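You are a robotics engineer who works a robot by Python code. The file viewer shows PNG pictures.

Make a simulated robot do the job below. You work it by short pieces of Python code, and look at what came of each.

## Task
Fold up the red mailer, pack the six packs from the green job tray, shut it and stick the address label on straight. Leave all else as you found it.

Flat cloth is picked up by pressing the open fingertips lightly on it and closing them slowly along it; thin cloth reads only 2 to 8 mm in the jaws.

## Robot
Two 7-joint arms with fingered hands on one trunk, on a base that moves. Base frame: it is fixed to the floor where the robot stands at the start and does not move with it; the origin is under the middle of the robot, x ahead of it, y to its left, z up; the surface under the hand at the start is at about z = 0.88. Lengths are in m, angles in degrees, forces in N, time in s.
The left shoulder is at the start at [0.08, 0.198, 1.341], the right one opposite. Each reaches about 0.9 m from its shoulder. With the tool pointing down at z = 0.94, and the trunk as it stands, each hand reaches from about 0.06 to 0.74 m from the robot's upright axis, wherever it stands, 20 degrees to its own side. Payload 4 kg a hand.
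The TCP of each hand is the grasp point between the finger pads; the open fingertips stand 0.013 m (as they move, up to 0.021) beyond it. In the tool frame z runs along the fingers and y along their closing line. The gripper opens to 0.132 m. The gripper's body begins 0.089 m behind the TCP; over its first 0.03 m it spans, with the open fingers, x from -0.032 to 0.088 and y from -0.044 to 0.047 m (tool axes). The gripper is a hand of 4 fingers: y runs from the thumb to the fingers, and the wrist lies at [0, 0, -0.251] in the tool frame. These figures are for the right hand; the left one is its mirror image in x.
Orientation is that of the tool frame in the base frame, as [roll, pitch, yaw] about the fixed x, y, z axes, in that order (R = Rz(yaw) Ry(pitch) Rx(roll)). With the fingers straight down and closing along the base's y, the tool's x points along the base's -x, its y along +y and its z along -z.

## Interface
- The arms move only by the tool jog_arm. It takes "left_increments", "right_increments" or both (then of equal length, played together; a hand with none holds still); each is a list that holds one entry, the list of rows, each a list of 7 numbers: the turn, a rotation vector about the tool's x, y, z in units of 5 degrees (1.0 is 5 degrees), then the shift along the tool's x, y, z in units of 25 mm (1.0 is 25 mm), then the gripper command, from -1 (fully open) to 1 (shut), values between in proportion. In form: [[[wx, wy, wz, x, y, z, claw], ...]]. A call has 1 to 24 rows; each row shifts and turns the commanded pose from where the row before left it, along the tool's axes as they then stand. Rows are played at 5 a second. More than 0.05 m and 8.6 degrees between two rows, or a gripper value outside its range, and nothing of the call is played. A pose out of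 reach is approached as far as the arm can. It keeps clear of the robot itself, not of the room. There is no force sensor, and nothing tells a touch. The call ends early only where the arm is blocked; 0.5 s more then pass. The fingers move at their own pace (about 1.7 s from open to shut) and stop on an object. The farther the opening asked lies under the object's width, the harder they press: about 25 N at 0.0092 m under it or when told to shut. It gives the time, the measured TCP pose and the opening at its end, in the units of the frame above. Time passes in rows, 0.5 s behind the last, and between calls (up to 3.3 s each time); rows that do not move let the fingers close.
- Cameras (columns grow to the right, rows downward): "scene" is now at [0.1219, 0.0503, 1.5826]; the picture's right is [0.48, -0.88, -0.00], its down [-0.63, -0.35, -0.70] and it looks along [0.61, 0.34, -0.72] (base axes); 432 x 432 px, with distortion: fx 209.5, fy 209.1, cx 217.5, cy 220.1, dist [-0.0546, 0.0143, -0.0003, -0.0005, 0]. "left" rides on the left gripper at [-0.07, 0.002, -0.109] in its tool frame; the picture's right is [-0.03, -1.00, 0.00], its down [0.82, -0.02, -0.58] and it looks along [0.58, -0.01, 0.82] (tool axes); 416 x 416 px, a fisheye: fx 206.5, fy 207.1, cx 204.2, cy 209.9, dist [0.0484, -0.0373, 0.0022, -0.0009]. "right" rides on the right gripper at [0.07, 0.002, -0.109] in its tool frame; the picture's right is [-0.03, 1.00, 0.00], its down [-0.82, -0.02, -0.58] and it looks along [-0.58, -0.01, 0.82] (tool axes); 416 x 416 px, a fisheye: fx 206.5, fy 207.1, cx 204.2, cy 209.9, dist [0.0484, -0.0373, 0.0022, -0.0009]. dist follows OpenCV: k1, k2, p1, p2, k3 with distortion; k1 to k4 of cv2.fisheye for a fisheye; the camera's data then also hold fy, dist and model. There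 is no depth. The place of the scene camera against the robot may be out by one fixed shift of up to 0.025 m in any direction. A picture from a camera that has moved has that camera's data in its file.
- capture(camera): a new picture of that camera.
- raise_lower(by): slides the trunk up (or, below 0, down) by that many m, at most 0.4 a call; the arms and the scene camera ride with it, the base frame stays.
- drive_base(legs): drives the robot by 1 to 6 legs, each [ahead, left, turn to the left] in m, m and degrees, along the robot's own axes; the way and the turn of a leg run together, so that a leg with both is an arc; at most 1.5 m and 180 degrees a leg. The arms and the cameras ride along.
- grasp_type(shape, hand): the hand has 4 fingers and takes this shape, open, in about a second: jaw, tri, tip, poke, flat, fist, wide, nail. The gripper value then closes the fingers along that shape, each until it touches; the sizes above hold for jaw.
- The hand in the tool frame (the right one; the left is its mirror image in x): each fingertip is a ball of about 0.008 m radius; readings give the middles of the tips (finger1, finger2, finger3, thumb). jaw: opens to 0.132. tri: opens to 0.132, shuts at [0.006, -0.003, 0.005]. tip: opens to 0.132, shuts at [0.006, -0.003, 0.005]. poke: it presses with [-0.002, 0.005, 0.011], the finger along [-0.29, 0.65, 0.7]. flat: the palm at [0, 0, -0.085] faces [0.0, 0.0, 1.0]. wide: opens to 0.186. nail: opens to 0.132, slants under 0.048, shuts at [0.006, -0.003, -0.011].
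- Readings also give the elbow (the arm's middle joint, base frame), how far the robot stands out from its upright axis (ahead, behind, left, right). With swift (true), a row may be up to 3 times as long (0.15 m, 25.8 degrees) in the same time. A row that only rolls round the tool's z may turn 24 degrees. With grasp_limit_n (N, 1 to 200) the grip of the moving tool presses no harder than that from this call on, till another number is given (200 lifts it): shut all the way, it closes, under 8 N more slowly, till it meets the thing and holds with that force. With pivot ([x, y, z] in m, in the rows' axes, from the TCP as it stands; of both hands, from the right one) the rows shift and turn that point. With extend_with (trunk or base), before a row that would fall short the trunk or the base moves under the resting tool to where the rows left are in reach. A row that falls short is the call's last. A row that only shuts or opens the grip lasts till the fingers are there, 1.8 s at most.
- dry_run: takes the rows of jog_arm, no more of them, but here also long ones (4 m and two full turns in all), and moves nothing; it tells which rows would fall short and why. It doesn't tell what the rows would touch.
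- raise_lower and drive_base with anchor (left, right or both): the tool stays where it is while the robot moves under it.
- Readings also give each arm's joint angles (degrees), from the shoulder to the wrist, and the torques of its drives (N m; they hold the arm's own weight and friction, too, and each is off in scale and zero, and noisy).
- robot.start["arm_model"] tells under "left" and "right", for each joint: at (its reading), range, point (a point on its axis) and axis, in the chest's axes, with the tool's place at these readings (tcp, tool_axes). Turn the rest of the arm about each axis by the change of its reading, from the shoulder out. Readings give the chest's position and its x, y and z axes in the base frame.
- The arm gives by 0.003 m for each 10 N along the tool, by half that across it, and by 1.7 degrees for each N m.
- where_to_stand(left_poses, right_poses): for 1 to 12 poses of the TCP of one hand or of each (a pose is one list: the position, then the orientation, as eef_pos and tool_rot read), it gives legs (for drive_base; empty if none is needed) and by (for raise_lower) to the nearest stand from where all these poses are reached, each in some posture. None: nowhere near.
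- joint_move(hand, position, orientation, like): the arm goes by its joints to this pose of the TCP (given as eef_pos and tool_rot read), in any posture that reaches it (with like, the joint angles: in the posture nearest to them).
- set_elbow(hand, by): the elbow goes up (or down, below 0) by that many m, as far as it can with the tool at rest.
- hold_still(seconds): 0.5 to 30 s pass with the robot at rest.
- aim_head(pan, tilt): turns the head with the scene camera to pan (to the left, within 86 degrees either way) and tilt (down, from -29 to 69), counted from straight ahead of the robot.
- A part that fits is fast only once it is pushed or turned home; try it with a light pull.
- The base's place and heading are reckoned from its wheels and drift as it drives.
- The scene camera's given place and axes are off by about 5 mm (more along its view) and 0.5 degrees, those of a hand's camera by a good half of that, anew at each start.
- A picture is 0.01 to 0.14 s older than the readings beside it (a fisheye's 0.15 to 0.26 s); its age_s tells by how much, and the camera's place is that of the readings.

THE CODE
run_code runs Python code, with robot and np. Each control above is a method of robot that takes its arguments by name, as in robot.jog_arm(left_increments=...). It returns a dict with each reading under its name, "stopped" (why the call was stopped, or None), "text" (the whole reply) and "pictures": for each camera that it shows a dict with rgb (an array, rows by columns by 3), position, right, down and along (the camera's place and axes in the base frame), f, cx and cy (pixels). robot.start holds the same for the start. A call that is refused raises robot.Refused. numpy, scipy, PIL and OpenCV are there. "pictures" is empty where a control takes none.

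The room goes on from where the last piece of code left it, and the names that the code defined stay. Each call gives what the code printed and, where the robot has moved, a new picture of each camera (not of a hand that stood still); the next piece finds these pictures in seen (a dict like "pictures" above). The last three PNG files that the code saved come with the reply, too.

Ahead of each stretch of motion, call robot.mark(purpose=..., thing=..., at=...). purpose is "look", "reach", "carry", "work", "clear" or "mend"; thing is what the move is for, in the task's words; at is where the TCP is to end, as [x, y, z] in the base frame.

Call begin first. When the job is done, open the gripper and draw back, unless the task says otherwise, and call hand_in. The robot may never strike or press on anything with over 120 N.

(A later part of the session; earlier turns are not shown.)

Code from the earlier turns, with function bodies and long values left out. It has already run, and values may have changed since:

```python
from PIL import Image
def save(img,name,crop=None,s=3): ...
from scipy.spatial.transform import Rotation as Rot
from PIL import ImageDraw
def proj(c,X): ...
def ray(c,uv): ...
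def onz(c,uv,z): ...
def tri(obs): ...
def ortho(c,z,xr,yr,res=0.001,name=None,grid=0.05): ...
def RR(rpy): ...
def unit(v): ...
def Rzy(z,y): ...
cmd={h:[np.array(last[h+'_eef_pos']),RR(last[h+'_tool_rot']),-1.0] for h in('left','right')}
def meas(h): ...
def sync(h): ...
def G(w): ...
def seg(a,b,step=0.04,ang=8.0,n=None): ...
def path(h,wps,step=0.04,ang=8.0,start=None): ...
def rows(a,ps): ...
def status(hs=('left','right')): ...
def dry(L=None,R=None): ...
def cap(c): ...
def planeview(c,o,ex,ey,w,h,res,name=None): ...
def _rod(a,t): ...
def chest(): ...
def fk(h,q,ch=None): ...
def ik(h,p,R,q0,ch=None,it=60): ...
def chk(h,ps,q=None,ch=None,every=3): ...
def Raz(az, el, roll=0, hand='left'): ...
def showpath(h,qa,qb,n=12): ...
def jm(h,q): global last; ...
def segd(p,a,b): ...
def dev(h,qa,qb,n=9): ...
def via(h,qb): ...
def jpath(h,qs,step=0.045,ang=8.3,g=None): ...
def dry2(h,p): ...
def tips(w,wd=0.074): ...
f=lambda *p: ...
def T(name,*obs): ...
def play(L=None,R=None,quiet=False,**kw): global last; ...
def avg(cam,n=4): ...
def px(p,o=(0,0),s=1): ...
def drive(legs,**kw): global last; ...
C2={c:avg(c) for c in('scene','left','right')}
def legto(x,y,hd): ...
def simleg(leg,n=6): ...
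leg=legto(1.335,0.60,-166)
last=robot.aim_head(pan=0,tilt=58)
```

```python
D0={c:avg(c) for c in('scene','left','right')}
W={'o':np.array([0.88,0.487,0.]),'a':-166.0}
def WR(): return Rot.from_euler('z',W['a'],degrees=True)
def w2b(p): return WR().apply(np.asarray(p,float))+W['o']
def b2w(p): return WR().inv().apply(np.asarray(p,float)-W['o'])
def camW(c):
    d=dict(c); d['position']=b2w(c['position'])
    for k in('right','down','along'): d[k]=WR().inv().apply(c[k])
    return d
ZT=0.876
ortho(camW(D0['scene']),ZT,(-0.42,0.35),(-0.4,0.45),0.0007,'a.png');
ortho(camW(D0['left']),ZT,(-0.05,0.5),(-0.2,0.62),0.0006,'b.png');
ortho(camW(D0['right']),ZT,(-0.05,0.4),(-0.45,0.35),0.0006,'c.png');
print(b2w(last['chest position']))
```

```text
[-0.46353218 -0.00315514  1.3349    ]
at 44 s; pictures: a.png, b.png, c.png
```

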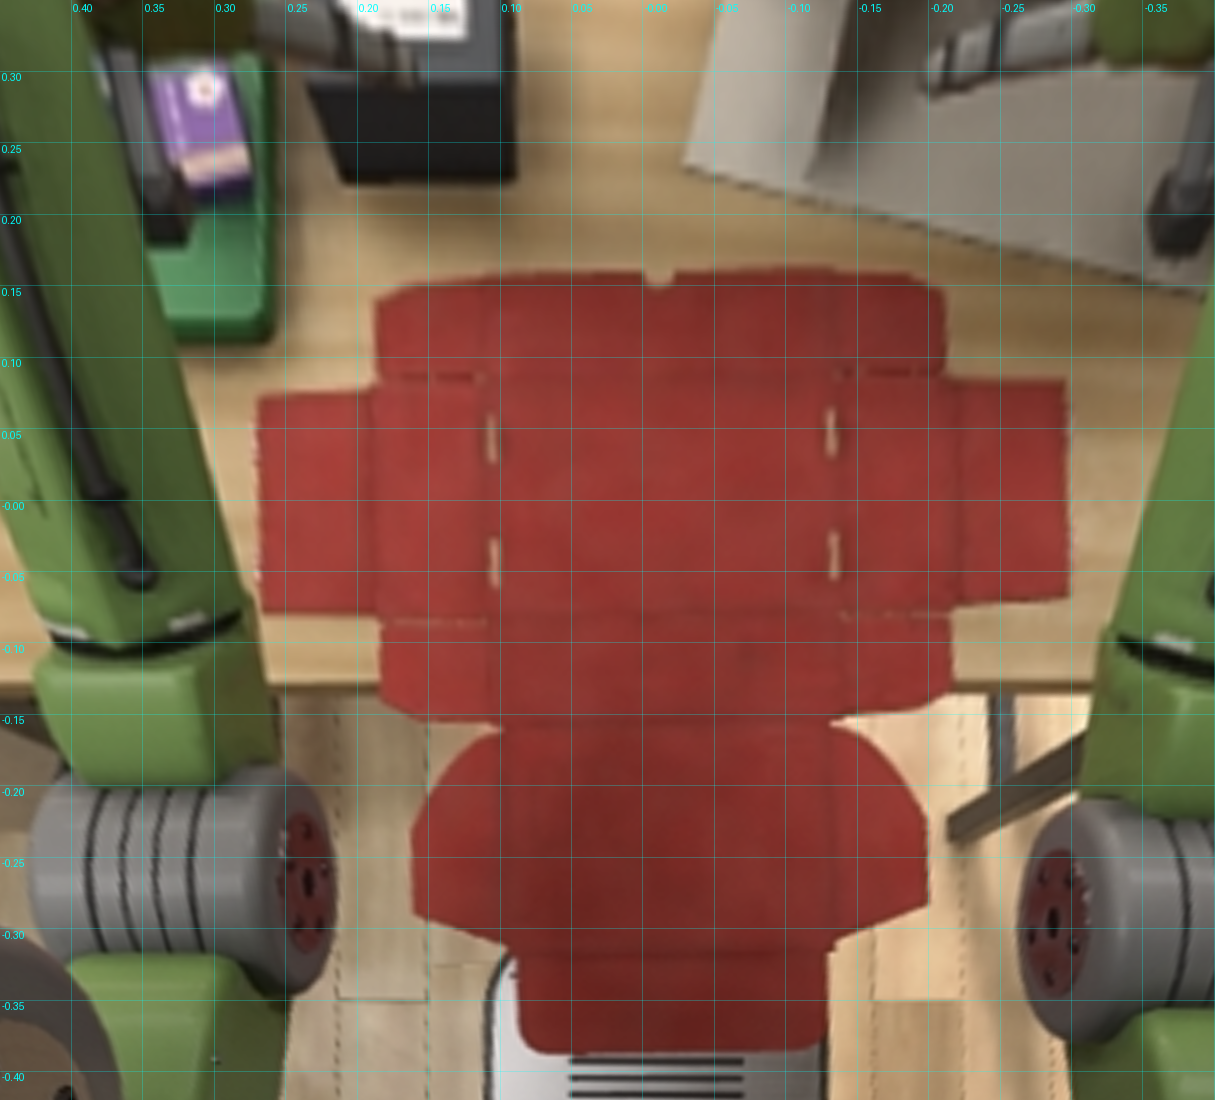

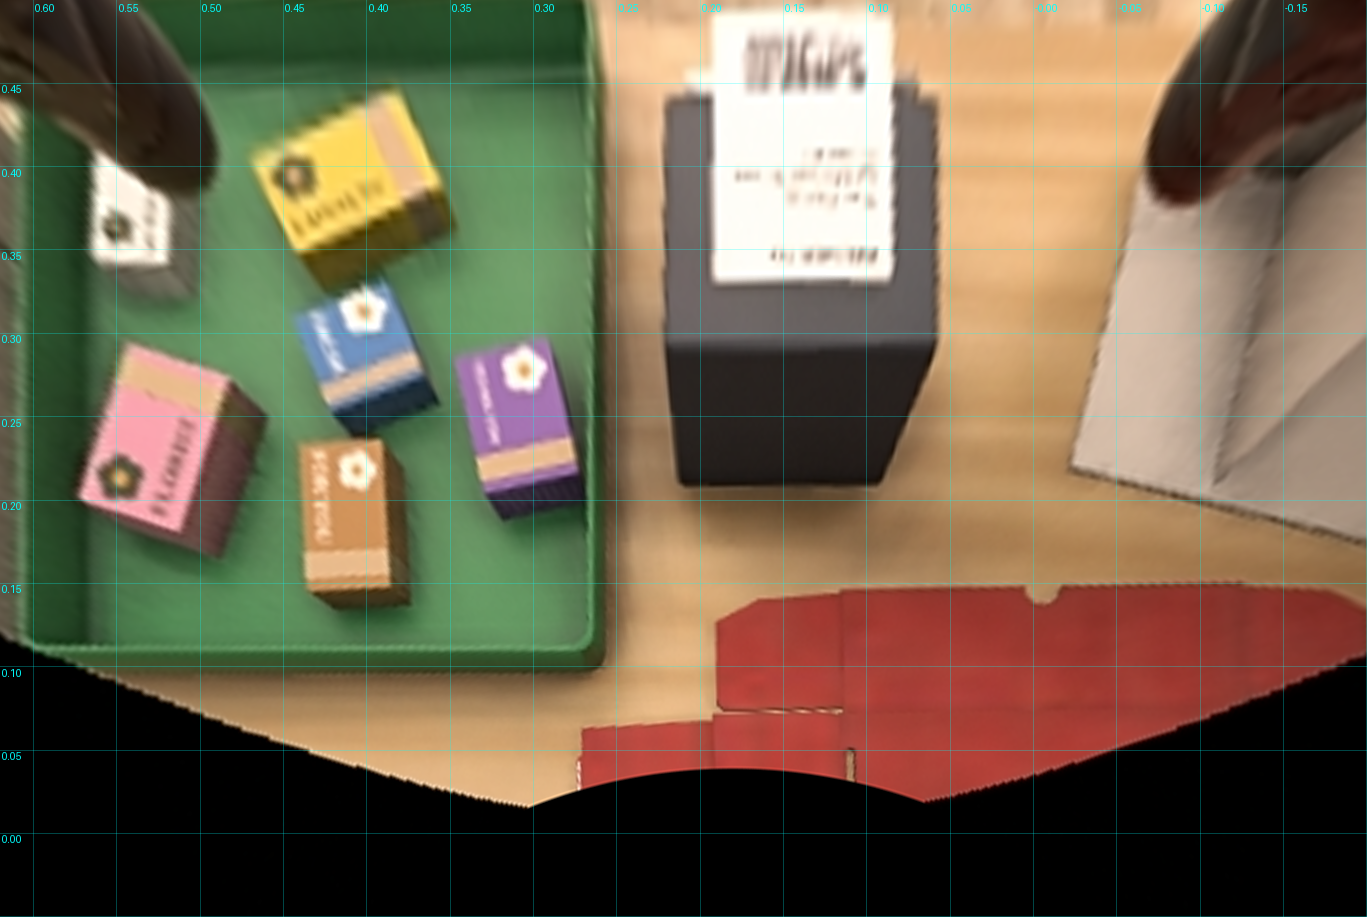

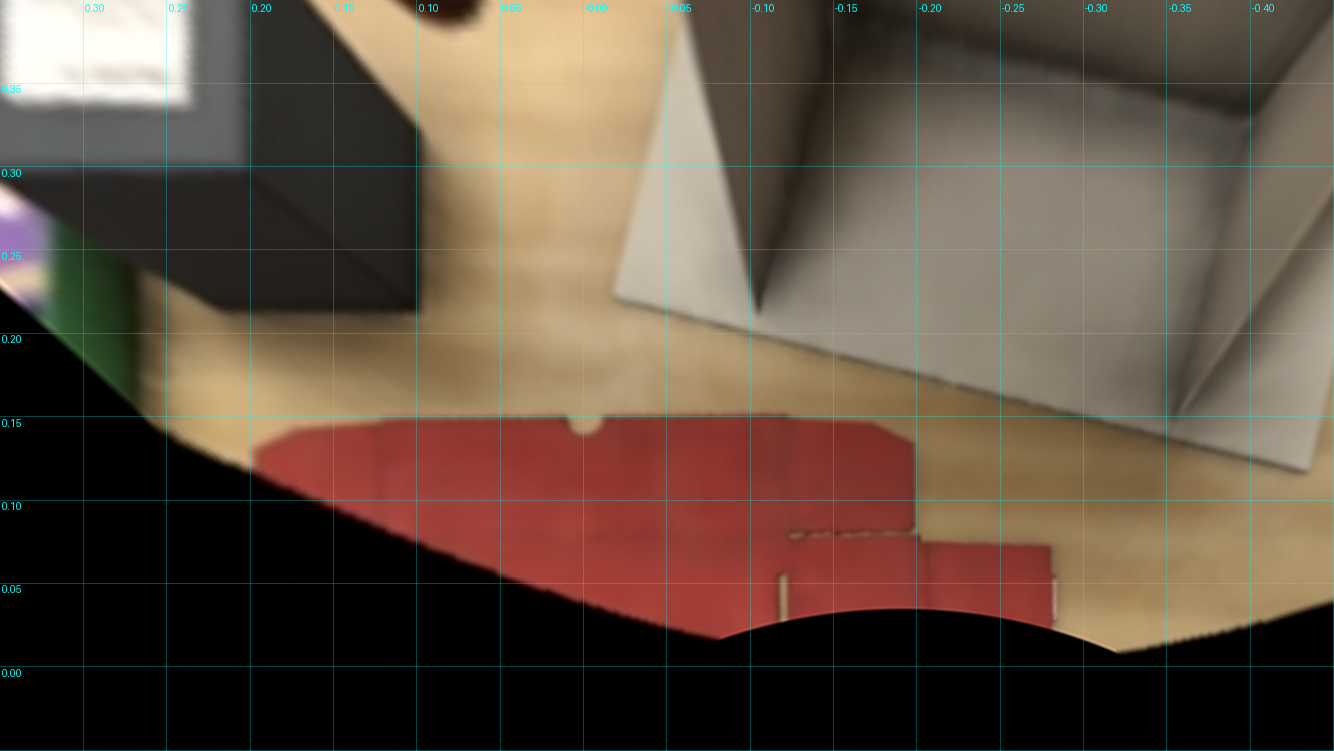

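```python
W['o']=w2b([-0.006,-0.003,0]); W['a']=-165.1
ZT=0.877; TH=0.0025
def RW(h,z,cam):
    z=unit(z); c=np.asarray(cam,float); c=unit(c-z*(c@z)); x=c if h=='right' else -c
    return WR()*Rot.from_matrix(np.c_[x,np.cross(z,x),z])
def dn(ax=0,ay=0):  # tool z, tilted so that the fingers point ax deg toward +X and ay deg toward +Y
    return unit([np.tan(np.radians(ax)),np.tan(np.radians(ay)),-1])
def pw(h,wps,**k): return path(h,[((w2b(w[0]) if w[0] is not None else None),)+tuple(w[1:]) for w in wps],**k)
def mark(p,t,at): robot.mark(purpose=p,thing=t,at=[float(x) for x in w2b(at)])
def tipsW(h):
    p,R=meas(h); return b2w(p+R.apply(np.array(last[h+'_fingertips'])))
def status(hs=('left','right')):
    for h in hs:
        p,R=meas(h); print(h,'W',np.round(b2w(p),4),'err mm',np.round(WR().inv().apply(p-cmd[h][0])*1000,1),'rot',np.round(WR().inv().apply(np.degrees((R*cmd[h][1].inv()).as_rotvec())),1),'w',last[h+'_gripper_width'],'q',np.round(last[h+'_joint angles']).astype(int),'tq',np.round(last[h+'_joint torques'],1))
    print('t',last['time'],'chestW',np.round(b2w(last['chest position']),3),'stopped',last['stopped'])
def chk(h,ps,q=None,ch=None,every=4):
    q=np.array(last[h+'_joint angles']) if q is None else q
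    for i,w in enumerate(ps):
        q,e,a=ik(h,w[0],w[1],q,ch)
        if i%every==0 or i==len(ps)-1 or e>0.002 or a>1:
            P_=b2w(fk(h,q,ch)[2]); print(h[0],i,np.round(b2w(w[0]),3),np.round(q).astype(int),'%.3f %.1f'%(e,a),'elb',np.round(P_[3],2),'wr',np.round(P_[5],2))
    return q
def dry(L=None,R=None):
    for h,p in(('left',L),('right',R)):
        if p:
            if len(p)>24: p=[p[int(round(i))] for i in np.linspace(0,len(p)-1,24)]
            print(h,robot.dry_run(**{h+'_increments':[rows(cmd[h],p)]})['text'].split('\n')[0])
def shape(h,s):
    global last
    last=robot.grasp_type(shape=s,hand=h); cmd[h][2]=-1.0
# wireframe of the blank
BW,BD,HW=0.1225,0.0825,0.073
def blank(f=0,b=0,ears=(0,0,0,0),sl=(0,0,0),sr=(0,0,0),lid=0,dust=(0,0),tuck=0,o=(0,0),yaw=0):
    out={}; Z=np.array([0,0,1.]); X=np.array([1.,0,0]); Y=np.array([0,1.,0])
    def fold(d,n,a): a=np.radians(a); return d*np.cos(a)+n*np.sin(a), n*np.cos(a)-d*np.sin(a)
    def quad(p,d,L,e,w0,w1): return [p+e*w0,p+e*w1,p+e*w1+d*L,p+e*w0+d*L]
    out['base']=quad(-BD*X,X,2*BD,Y,-BW,BW)
    for nm,s,a,ee in(('front',1,f,ears[:2]),('back',-1,b,ears[2:])):
        d,n=fold(s*X,Z,a); p=s*BD*X; out[nm]=quad(p,d,HW,Y,-0.12,0.12)
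        for sy,ea in zip((1,-1),ee):
            d2,_=fold(sy*Y,n,ea); q=p+sy*0.12*Y
            out[nm+'ear'+'LR'[sy<0]]=[q+d*0.002,q+d*0.002+d2*0.075,q+d*0.055+d2*0.075,q+d*0.068+d2*0.05,q+d*0.071]
        if s<0:
            p2=p+d*HW; d2,n2=fold(d,n,lid); out['lid']=quad(p2,d2,0.162,Y,-0.112,0.112)
            d3,_=fold(d2,n2,tuck); out['tuck']=quad(p2+d2*0.162,d3,0.068,Y,-0.108,0.108)
            for sy,da in zip((1,-1),dust):
                d3,_=fold(sy*Y,n2,da); q=p2+sy*0.112*Y
                out['dust'+'LR'[sy<0]]=[q+d2*u+d3*v for u,v in((0.002,0),(0.012,0.025),(0.035,0.048),(0.075,0.068),(0.128,0.068),(0.155,0))]
    for nm,sy,aa in(('L',1,sl),('R',-1,sr)):
        p=sy*BW*Y; d,n=fold(sy*Y,Z,aa[0]); out['outer'+nm]=quad(p,d,0.074,X,-0.082,0.082); p=p+d*0.074
        d,n=fold(d,n,aa[1]); p=p+d*0.007; d,n=fold(d,n,aa[2]); out['inner'+nm]=quad(p,d,0.072,X,-0.077,0.077)
    Rz=Rot.from_euler('z',yaw,degrees=True)
    return {k:Rz.apply(np.array(v))+[o[0],o[1],ZT+TH] for k,v in out.items()}
def overlay(c,bl,name,crop=None,s=3,pts=None):
    cw=camW(c); im=Image.fromarray(c['rgb']); crop=crop or (0,0,im.width,im.height); im=im.crop(crop); im=im.resize((int(im.width*s),int(im.height*s)),Image.BICUBIC); Dr=ImageDraw.Draw(im,'RGBA')
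    for k,v in (bl or {}).items():
        for a,b in zip(v,np.roll(v,-1,0)):
            uv=proj(cw,a+(b-a)*np.linspace(0,1,8)[:,None])
            if (uv>-500).all(): Dr.line([tuple(x) for x in (uv+0.5-crop[:2])*s],fill=(0,255,255,150))
    if pts is not None:
        for x in (proj(cw,np.array(pts))+0.5-crop[:2])*s: Dr.ellipse([x[0]-3,x[1]-3,x[0]+3,x[1]+3],outline=(255,255,0,255))
    if name: im.save(name)
    return im
Rhold=RW('right',dn(0,30),(-1,0,0))
Rnail=RW('left',dn(0,0),(0,1,0))
pr=pw('right',[((0.03,-0.10,1.0),RW('right',dn(10,15),(-1,0,0)),0.5),((0.0,-0.055,0.915),Rhold,1)])
pl=pw('left',[((0.135,0.055,0.94),Rnail,G(0.04))])
chk('right',pr);chk('left',pl);dry(L=pl,R=pr)
overlay(D0['left'],blank(),'a.png',(0,0,300,130),4);
```

```text
r 0 [ 0.081 -0.183  1.085] [  -2  -32   95   64   43 -120  -47] 0.000 0.0 elb [-0.31 -0.19  1.15] wr [-0.04 -0.19  1.3 ]
r 4 [ 0.03 -0.1   1.  ] [  -6  -31   94   50   60 -128  -34] 0.000 0.0 elb [-0.3  -0.19  1.15] wr [-0.01 -0.16  1.24]
r 7 [ 0.    -0.055  0.915] [  -3  -28   83   44   71 -120  -43] 0.000 0.0 elb [-0.31 -0.19  1.12] wr [ 0.   -0.18  1.13]
l 0 [0.109 0.18  1.092] [   0  -23   83   71   45 -123  -54] 0.000 0.0 elb [-0.28  0.2   1.13] wr [-0.03  0.19  1.3 ]
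l 4 [0.118 0.135 1.037] [  -3  -12   76   59   52 -128  -76] 0.000 0.0 elb [-0.24  0.19  1.13] wr [0.03 0.17 1.27]
l 8 [0.128 0.089 0.982] [  -9    5   63   46   53 -133  -98] 0.000 0.0 elb [-0.2   0.17  1.14] wr [0.09 0.11 1.23]
l 11 [0.135 0.055 0.94 ] [ -14   20   48   37   49 -132 -115] 0.000 0.0 elb [-0.16  0.14  1.15] wr [0.13 0.06 1.19]
left every row is in reach
right every row is in reach
at 44 s; pictures: scene, a.png
```

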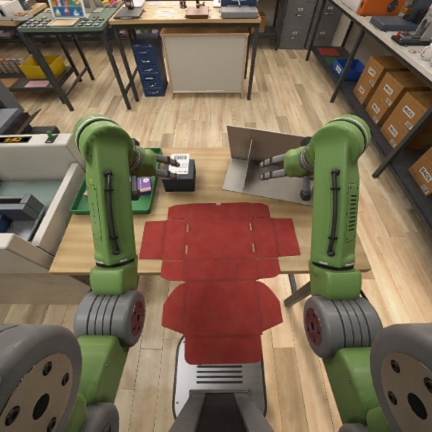

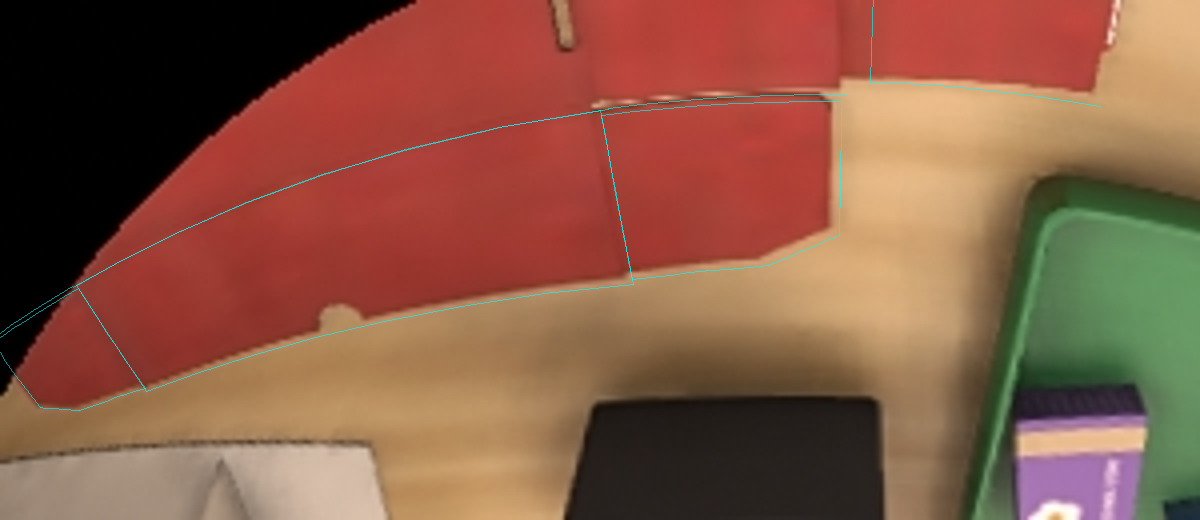

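```python
mark('reach','front wall of the red mailer',(0.135,0.055,0.94))
shape('left','nail')
pl=pw('left',[((0.135,0.055,0.94),Rnail,G(0.04))])
play(L=pl,R=pr)
print(last['left_fingertips'],last['right_fingertips']); print(np.round(tipsW('left'),4)); print(np.round(tipsW('right'),4))
E={c:avg(c,2) for c in('scene','left','right')}
overlay(E['left'],blank(),'a.png',None,2.7); overlay(E['right'],blank(),'b.png',None,2.7); save(E['scene']['rgb'],'c.png',(120,110,330,320),5)
```

```text
["left joints allow a turn about the tool's z of: [60.0, -290.0]", "right joints allow a turn about the tool's z of: [220.0, -150.0]"]
left W [0.1343 0.0516 0.9394] err mm [-0.7 -3.4 -0.6] rot [-0.1 -0.3  0. ] w 0.0384 q [ -15   18   52   35   48 -132 -116] tq [ 0.5 13.9 12.9  5.7  0.1 -0.2  0. ]
right W [ 0.0018 -0.0543  0.9144] err mm [ 1.8  0.7 -0.6] rot [ 0.2  0.1 -0. ] w 0.0 q [  -4  -28   82   47   72 -122  -41] tq [ 0.2  7.  12.8  7.   0.6  0.3 -0. ]
t 48.2 chestW [-0.456  0.004  1.332] stopped None
[[-0.0183, 0.028, -0.0118], [0.0177, 0.0276, -0.0113], [0.0182, -0.0282, -0.0106], [-0.0178, -0.0287, -0.0114]] [[0.0179, 0.0056, 0.0065], [-0.018, 0.0069, 0.0055], [-0.018, -0.007, 0.0064], [0.018, -0.0088, 0.0053]]
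[[0.1062 0.0699 0.951 ]
 [0.1066 0.0339 0.9506]
 [0.1624 0.0334 0.9502]
 [0.1629 0.0694 0.9509]]
[[-0.0161 -0.0462  0.9116]
 [ 0.0198 -0.0456  0.9131]
 [ 0.0198 -0.0572  0.9053]
 [-0.0162 -0.0593  0.9054]]
at 48 s; pictures: scene, right, left, a.png, b.png, c.png
```

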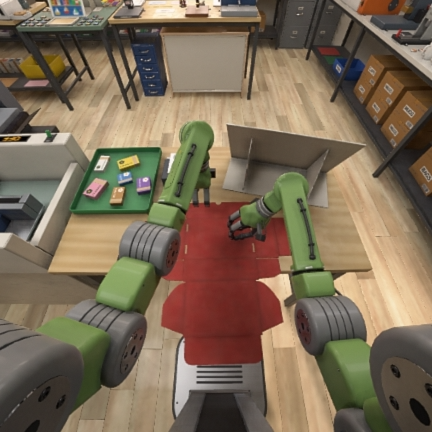

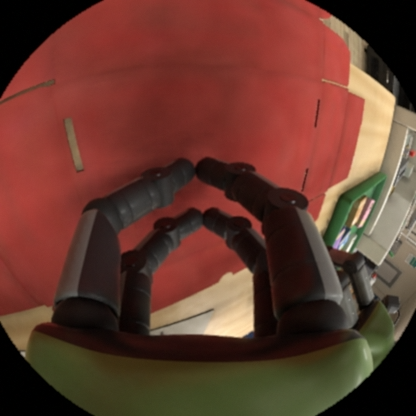

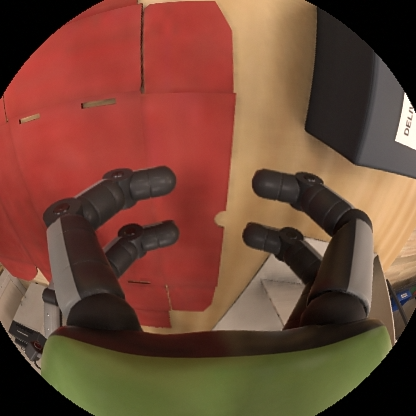

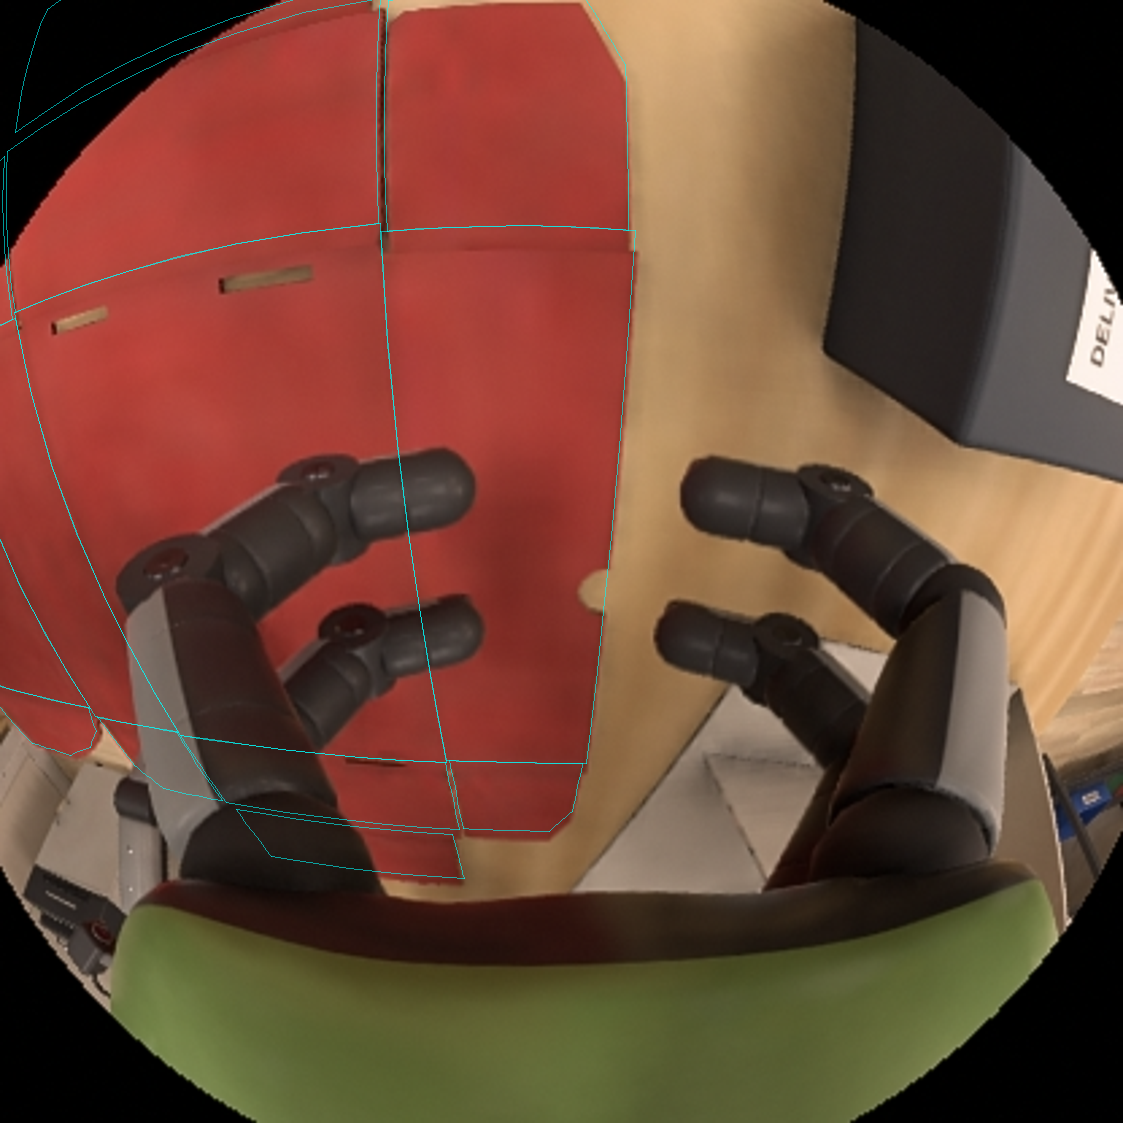

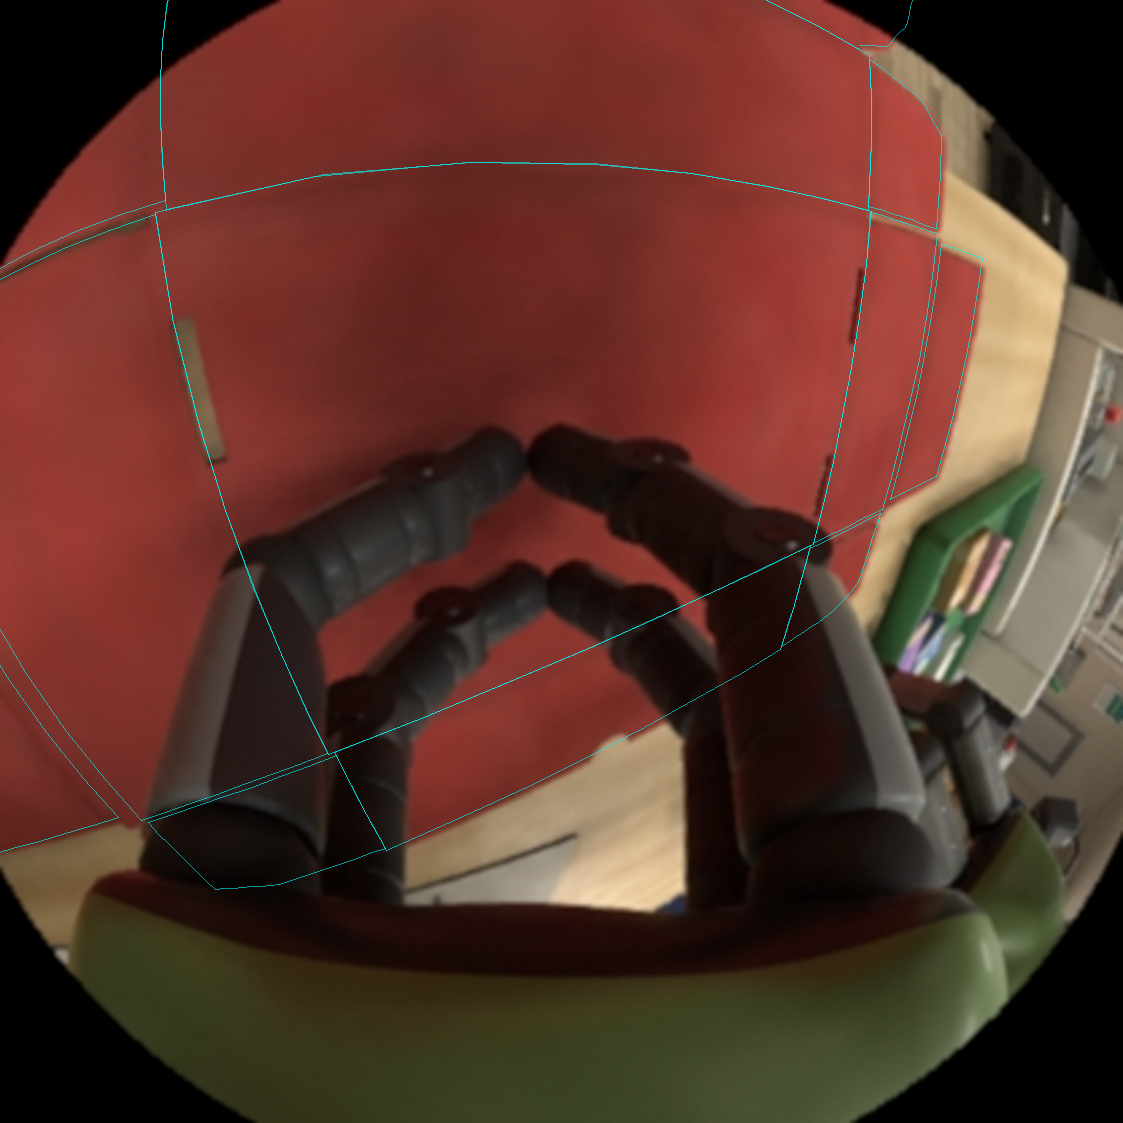

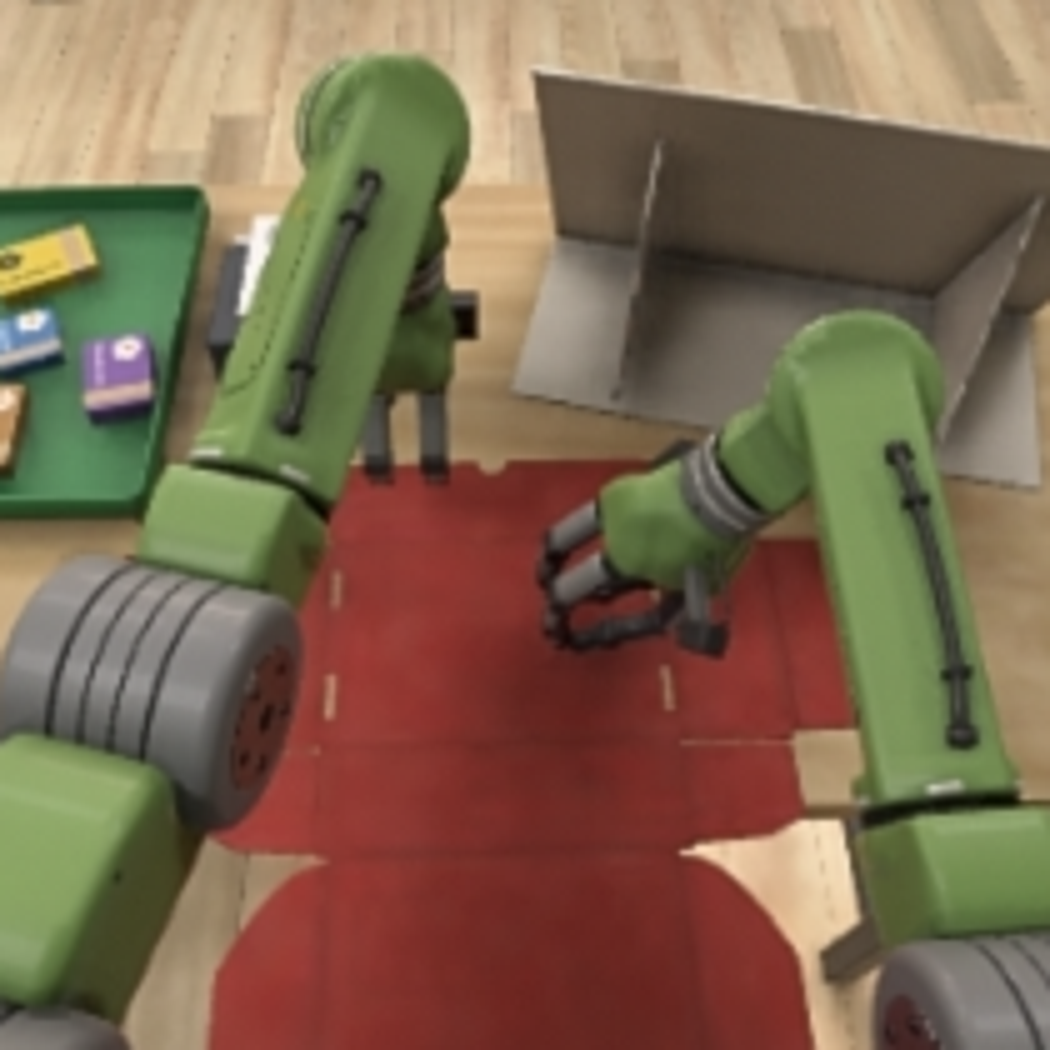

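```python
def toolpt(h,uv,x,c=None):
    c=dict(E[h]); s=1 if h=='right' else -1
    c['position']=np.array([0.07*s,0.002,-0.109]); p,R=meas(h)
    for k in('right','down','along'): c[k]=R.inv().apply(E[h][k])
    r=ray(c,uv); t=(x*s-c['position'][0])/r[0]; return np.round(c['position']+t*r,4)
print('shut',[toolpt('right',px(p,(0,0),2.7),x) for p,x in(((790,545),.028),((657,458),.027),((555,452),.018),((427,471),.027),((500,452),.018),((830,860),.028))])
print('nail',[toolpt('left',px(p,(0,0),2.7),x) for p,x in(((165,565),.028),((317,471),.027),((440,487),.018),((840,486),.027),((715,495),.018),((352,622),-.009),((792,635),-.009))])
print('open',[toolpt('left',px(p,(0,0),2.5),x) for p,x in(((172,514),.028),((205,433),.027),((240,420),.018))])
save(E['left']['rgb'],'a.png',(100,150,330,280),6)
```

```text
shut [array([ 0.028 ,  0.0351, -0.0452]), array([ 0.027 ,  0.0206, -0.0134]), array([0.018 , 0.0013, 0.0106]), array([ 0.027 , -0.0222, -0.0168]), array([ 0.018 , -0.0116,  0.0115]), array([ 0.028 ,  0.0237, -0.0916])]
nail [array([-0.028 ,  0.0592, -0.0507]), array([-0.027 ,  0.0455, -0.0179]), array([-0.018 ,  0.0241, -0.0071]), array([-0.027 , -0.0552, -0.0182]), array([-0.018 , -0.0332, -0.0075]), array([ 0.009 ,  0.0446, -0.0191]), array([ 0.009 , -0.0537, -0.021 ])]
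open [array([-0.028 ,  0.0567, -0.048 ]), array([-0.027 ,  0.069 , -0.0148]), array([-0.018 ,  0.0756,  0.0125])]
at 48 s; pictures: a.png
```

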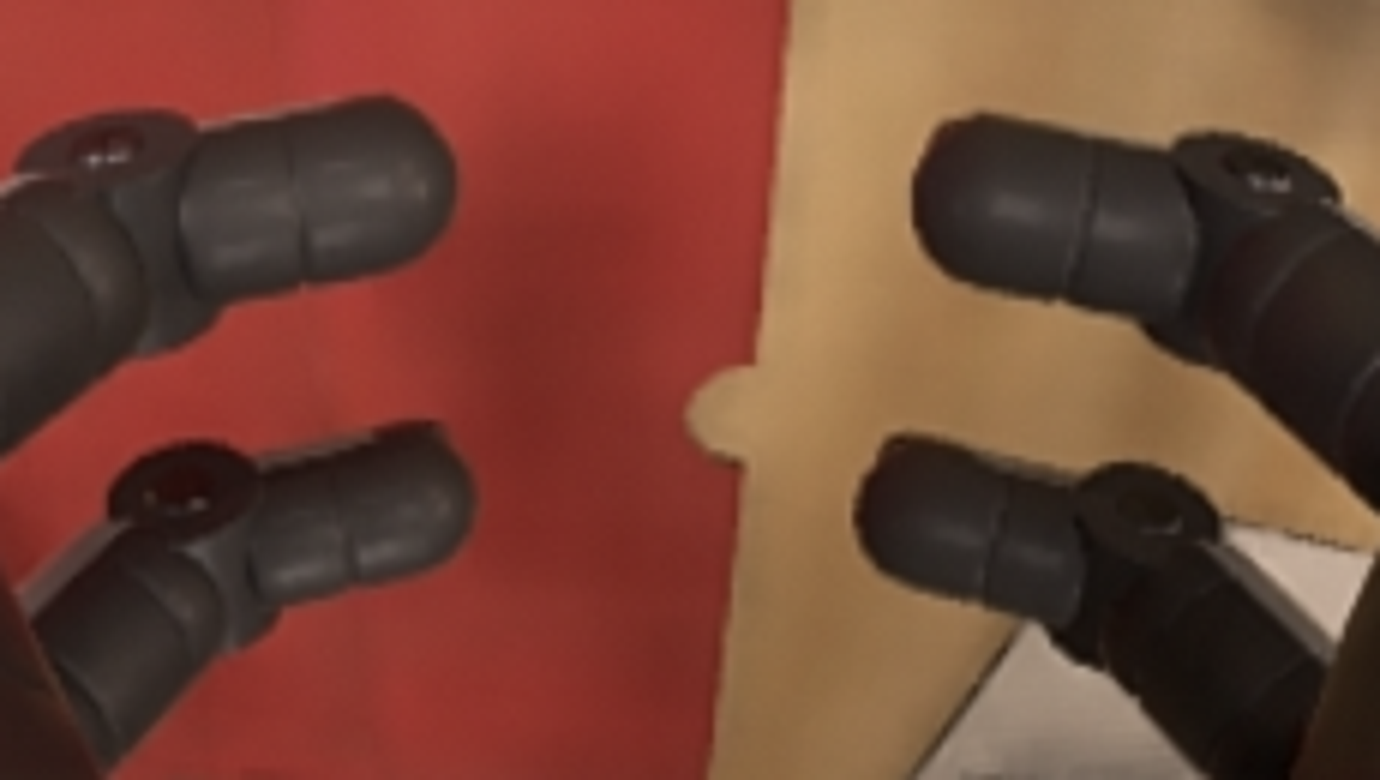

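```python
def tcp_for(R,tip_tool,targetW): return np.asarray(targetW,float)-(WR().inv()*R).apply(tip_tool)
Rn=RW('left',dn(-4,0),(0,1,0))
tipo=np.array([0,-0.030,-0.0112])
pn=tcp_for(Rn,tipo,(0.170,0.052,ZT+0.009)); print(pn)
pl=pw('left',[(pn+[0,0,0.012],Rn,G(0.045),{'step':0.025}),(pn+[0,0,-0.001],None,None,{'step':0.005})])
pr=pw('right',[((0.0,-0.055,0.902),None,None),((0.0,-0.055,0.8925),None,None,{'step':0.004})])
mark('work','front wall of the red mailer',pn)
play(L=pl,R=pr)
print(last['left_fingertips'],last['right_fingertips']); print(np.round(tipsW('left'),4)); print(np.round(tipsW('right'),4))
save(cap('left')['rgb'],'a.png',(100,120,330,280),6)
```

```text
[0.13929181 0.052      0.87691998]
["left joints allow a turn about the tool's z of: [50.0, -300.0]", "right joints allow a turn about the tool's z of: [220.0, -140.0]"]
left W [0.1401 0.052  0.8776] err mm [ 0.8 -0.   1.7] rot [ 0.2 -0.1 -0.1] w 0.0443 q [ -14   28   37   29   42 -120 -123] tq [ 0.5 13.2  9.   3.7  0.   0.5 -0.1]
right W [-1.000e-04 -5.550e-02  8.976e-01] err mm [-0.1 -0.5  5.1] rot [ 0.3 -0.3  0. ] w 0.0 q [  -3  -28   79   46   70 -117  -46] tq [-0.6  5.1  8.7  3.5 -0.6 -0.4 -0.2]
t 49.9 chestW [-0.458  0.005  1.337] stopped None
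[[-0.0182, 0.0304, -0.0111], [0.0174, 0.0305, -0.0113], [0.019, -0.0298, -0.0117], [-0.0181, -0.0303, -0.0118]] [[0.0173, 0.0039, 0.0053], [-0.0175, 0.0049, 0.0054], [-0.0182, -0.0045, 0.0052], [0.018, -0.005, 0.0038]]
[[0.1105 0.0702 0.8908]
 [0.1104 0.0346 0.8909]
 [0.1706 0.0329 0.8872]
 [0.1711 0.07   0.8874]]
[[-0.0174 -0.0494  0.8949]
 [ 0.0174 -0.0485  0.8955]
 [ 0.0182 -0.0567  0.8909]
 [-0.018  -0.0579  0.8917]]
at 50 s; pictures: scene, right, left, a.png
```

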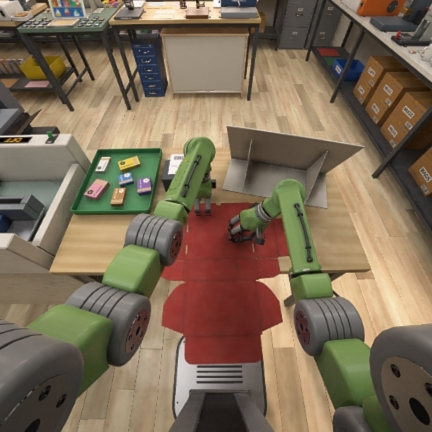

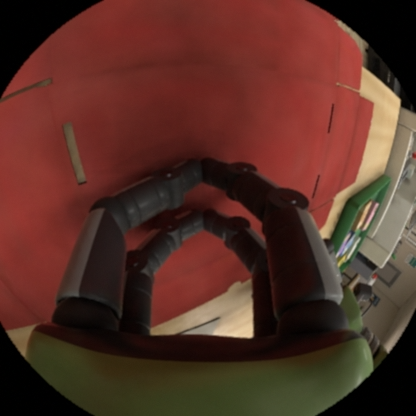

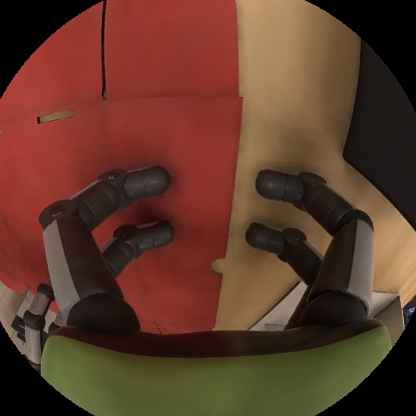

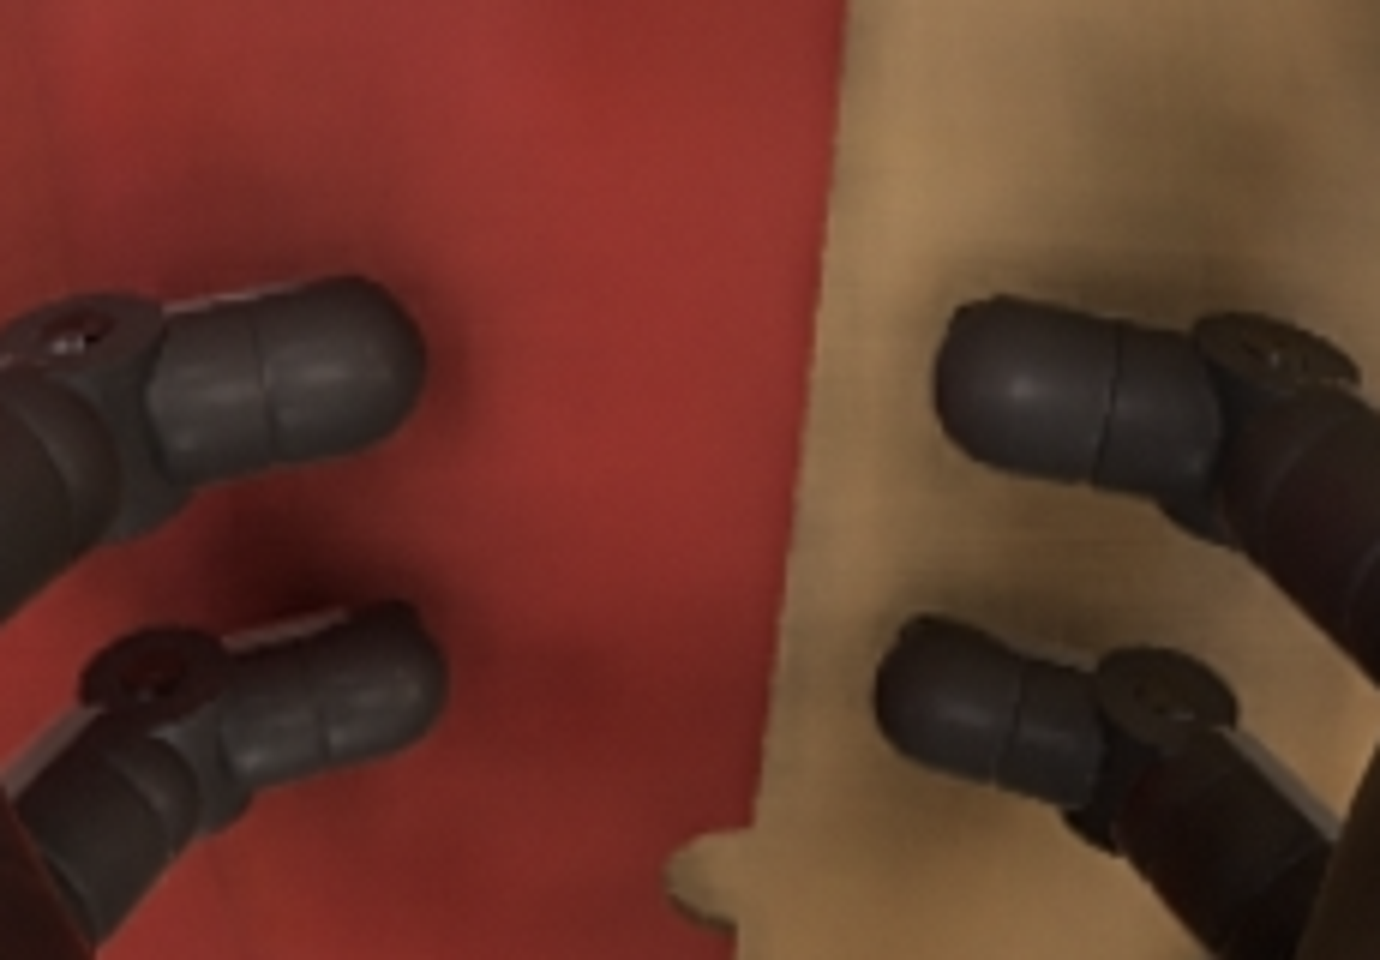

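```python
Rn2=RW('left',dn(-7,0),(0,1,0))
p2=tcp_for(Rn2,tipo,(0.151,0.052,0.8855))
pl=pw('left',[(p2,Rn2,None,{'step':0.004})])
play(L=pl)
print(np.round(tipsW('left'),4))
save(cap('left')['rgb'],'a.png',(100,60,330,300),5)
```

```text
["left joints allow a turn about the tool's z of: [60.0, -300.0]"]
left W [0.1227 0.0529 0.8816] err mm [2.9 0.9 3.6] rot [ 0.  -0.8  0.3] w 0.0398 q [ -14   24   42   29   45 -124 -120] tq [-0.8 10.3  9.7  2.9  0.8 -0.5 -0.1]
t 51.4 chestW [-0.457  0.006  1.336] stopped None
[[0.0971 0.0705 0.8953]
 [0.0987 0.0342 0.8957]
 [0.1536 0.0344 0.8899]
 [0.154  0.0711 0.8901]]
at 51 s; pictures: scene, left, a.png
```

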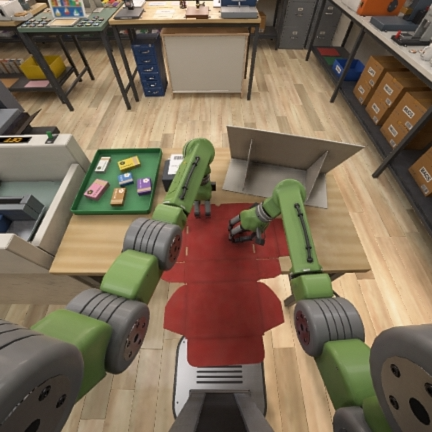

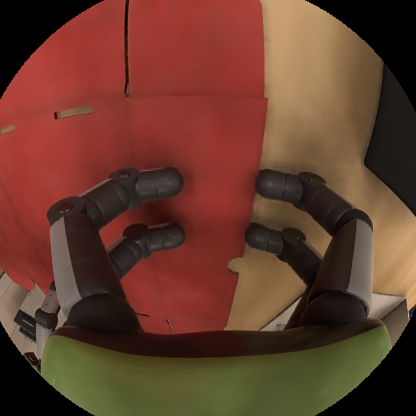

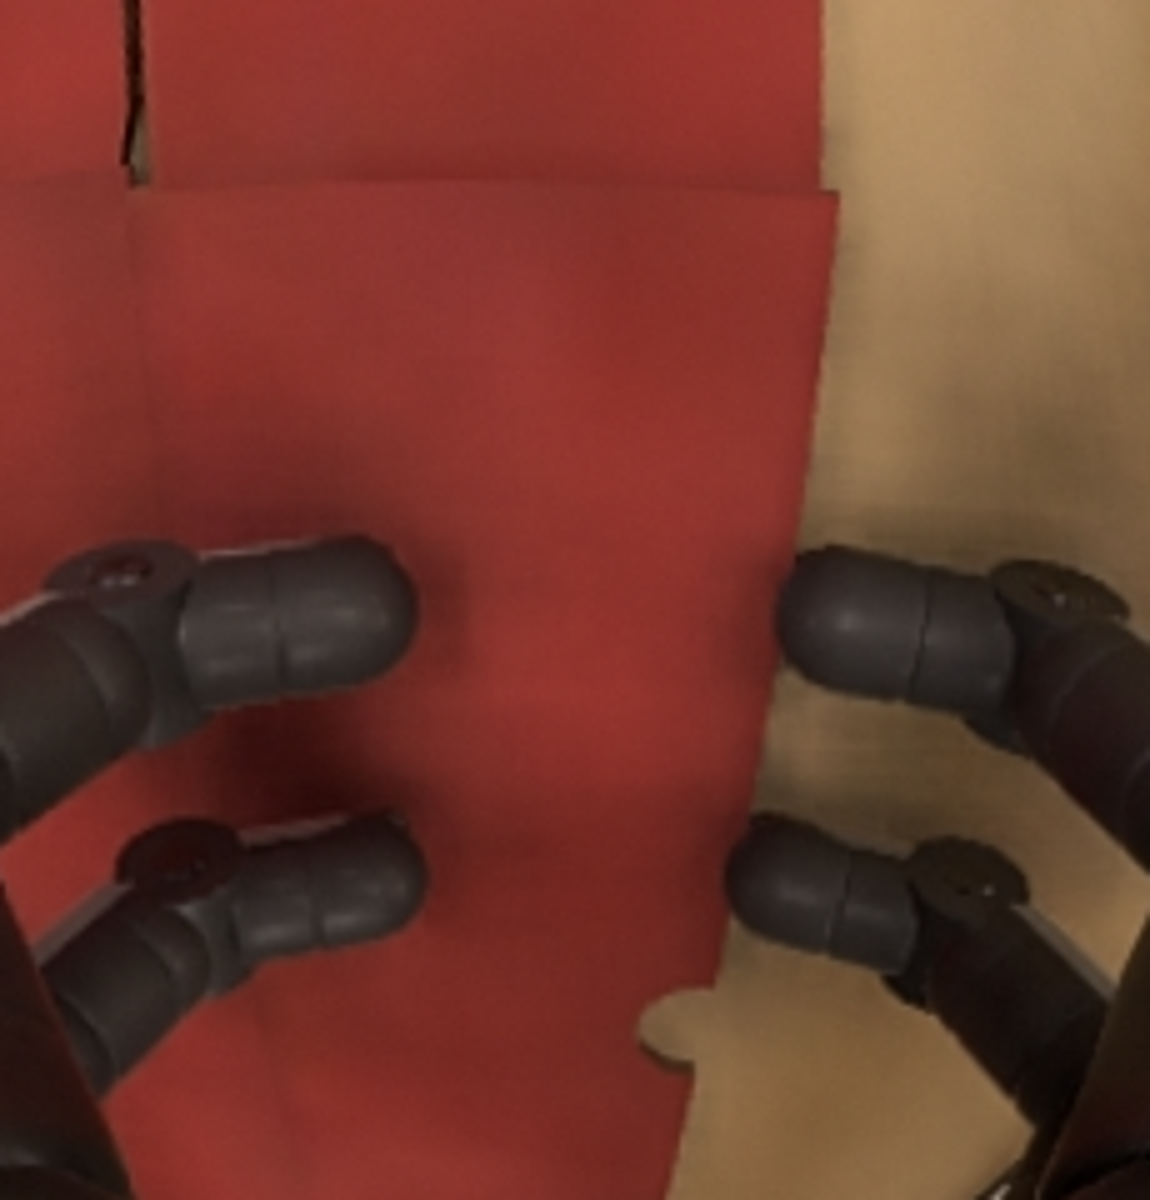

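```python
p=b2w(cmd['left'][0])
pl=pw('left',[(p+[-0.002,0,0.006],None,None,{'step':0.003}),(p+[-0.005,0,0.016],None,None,{'step':0.004})])
play(L=pl); status(['right'])
print(np.round(tipsW('left'),4))
c=cap('left'); overlay(c,blank(),'a.png',(60,0,330,340),3.5)
overlay(cap('right'),blank(),'b.png',None,2.7);
```

```text
["left joints allow a turn about the tool's z of: [60.0, -300.0]"]
left W [0.1136 0.0522 0.8923] err mm [-1.2  0.2 -1.7] rot [ 0.  -0.4  0.2] w 0.0436 q [ -14   21   46   29   48 -128 -118] tq [ 0.1 14.6 12.5  5.5  0.1 -0.1  0. ]
t 53.2 chestW [-0.457  0.005  1.336] stopped None
right W [-5.000e-04 -5.580e-02  8.974e-01] err mm [-0.5 -0.8  4.9] rot [ 0.3 -0.2  0. ] w 0.0 q [  -3  -28   79   46   70 -117  -45] tq [-0.3  4.7 10.   4.2 -0.5 -0.1 -0. ]
t 53.2 chestW [-0.457  0.005  1.336] stopped None
[[0.0849 0.0708 0.9065]
 [0.0855 0.0344 0.9066]
 [0.1445 0.0337 0.9004]
 [0.145  0.0704 0.9005]]
at 53 s; pictures: scene, left, a.png, b.png
```

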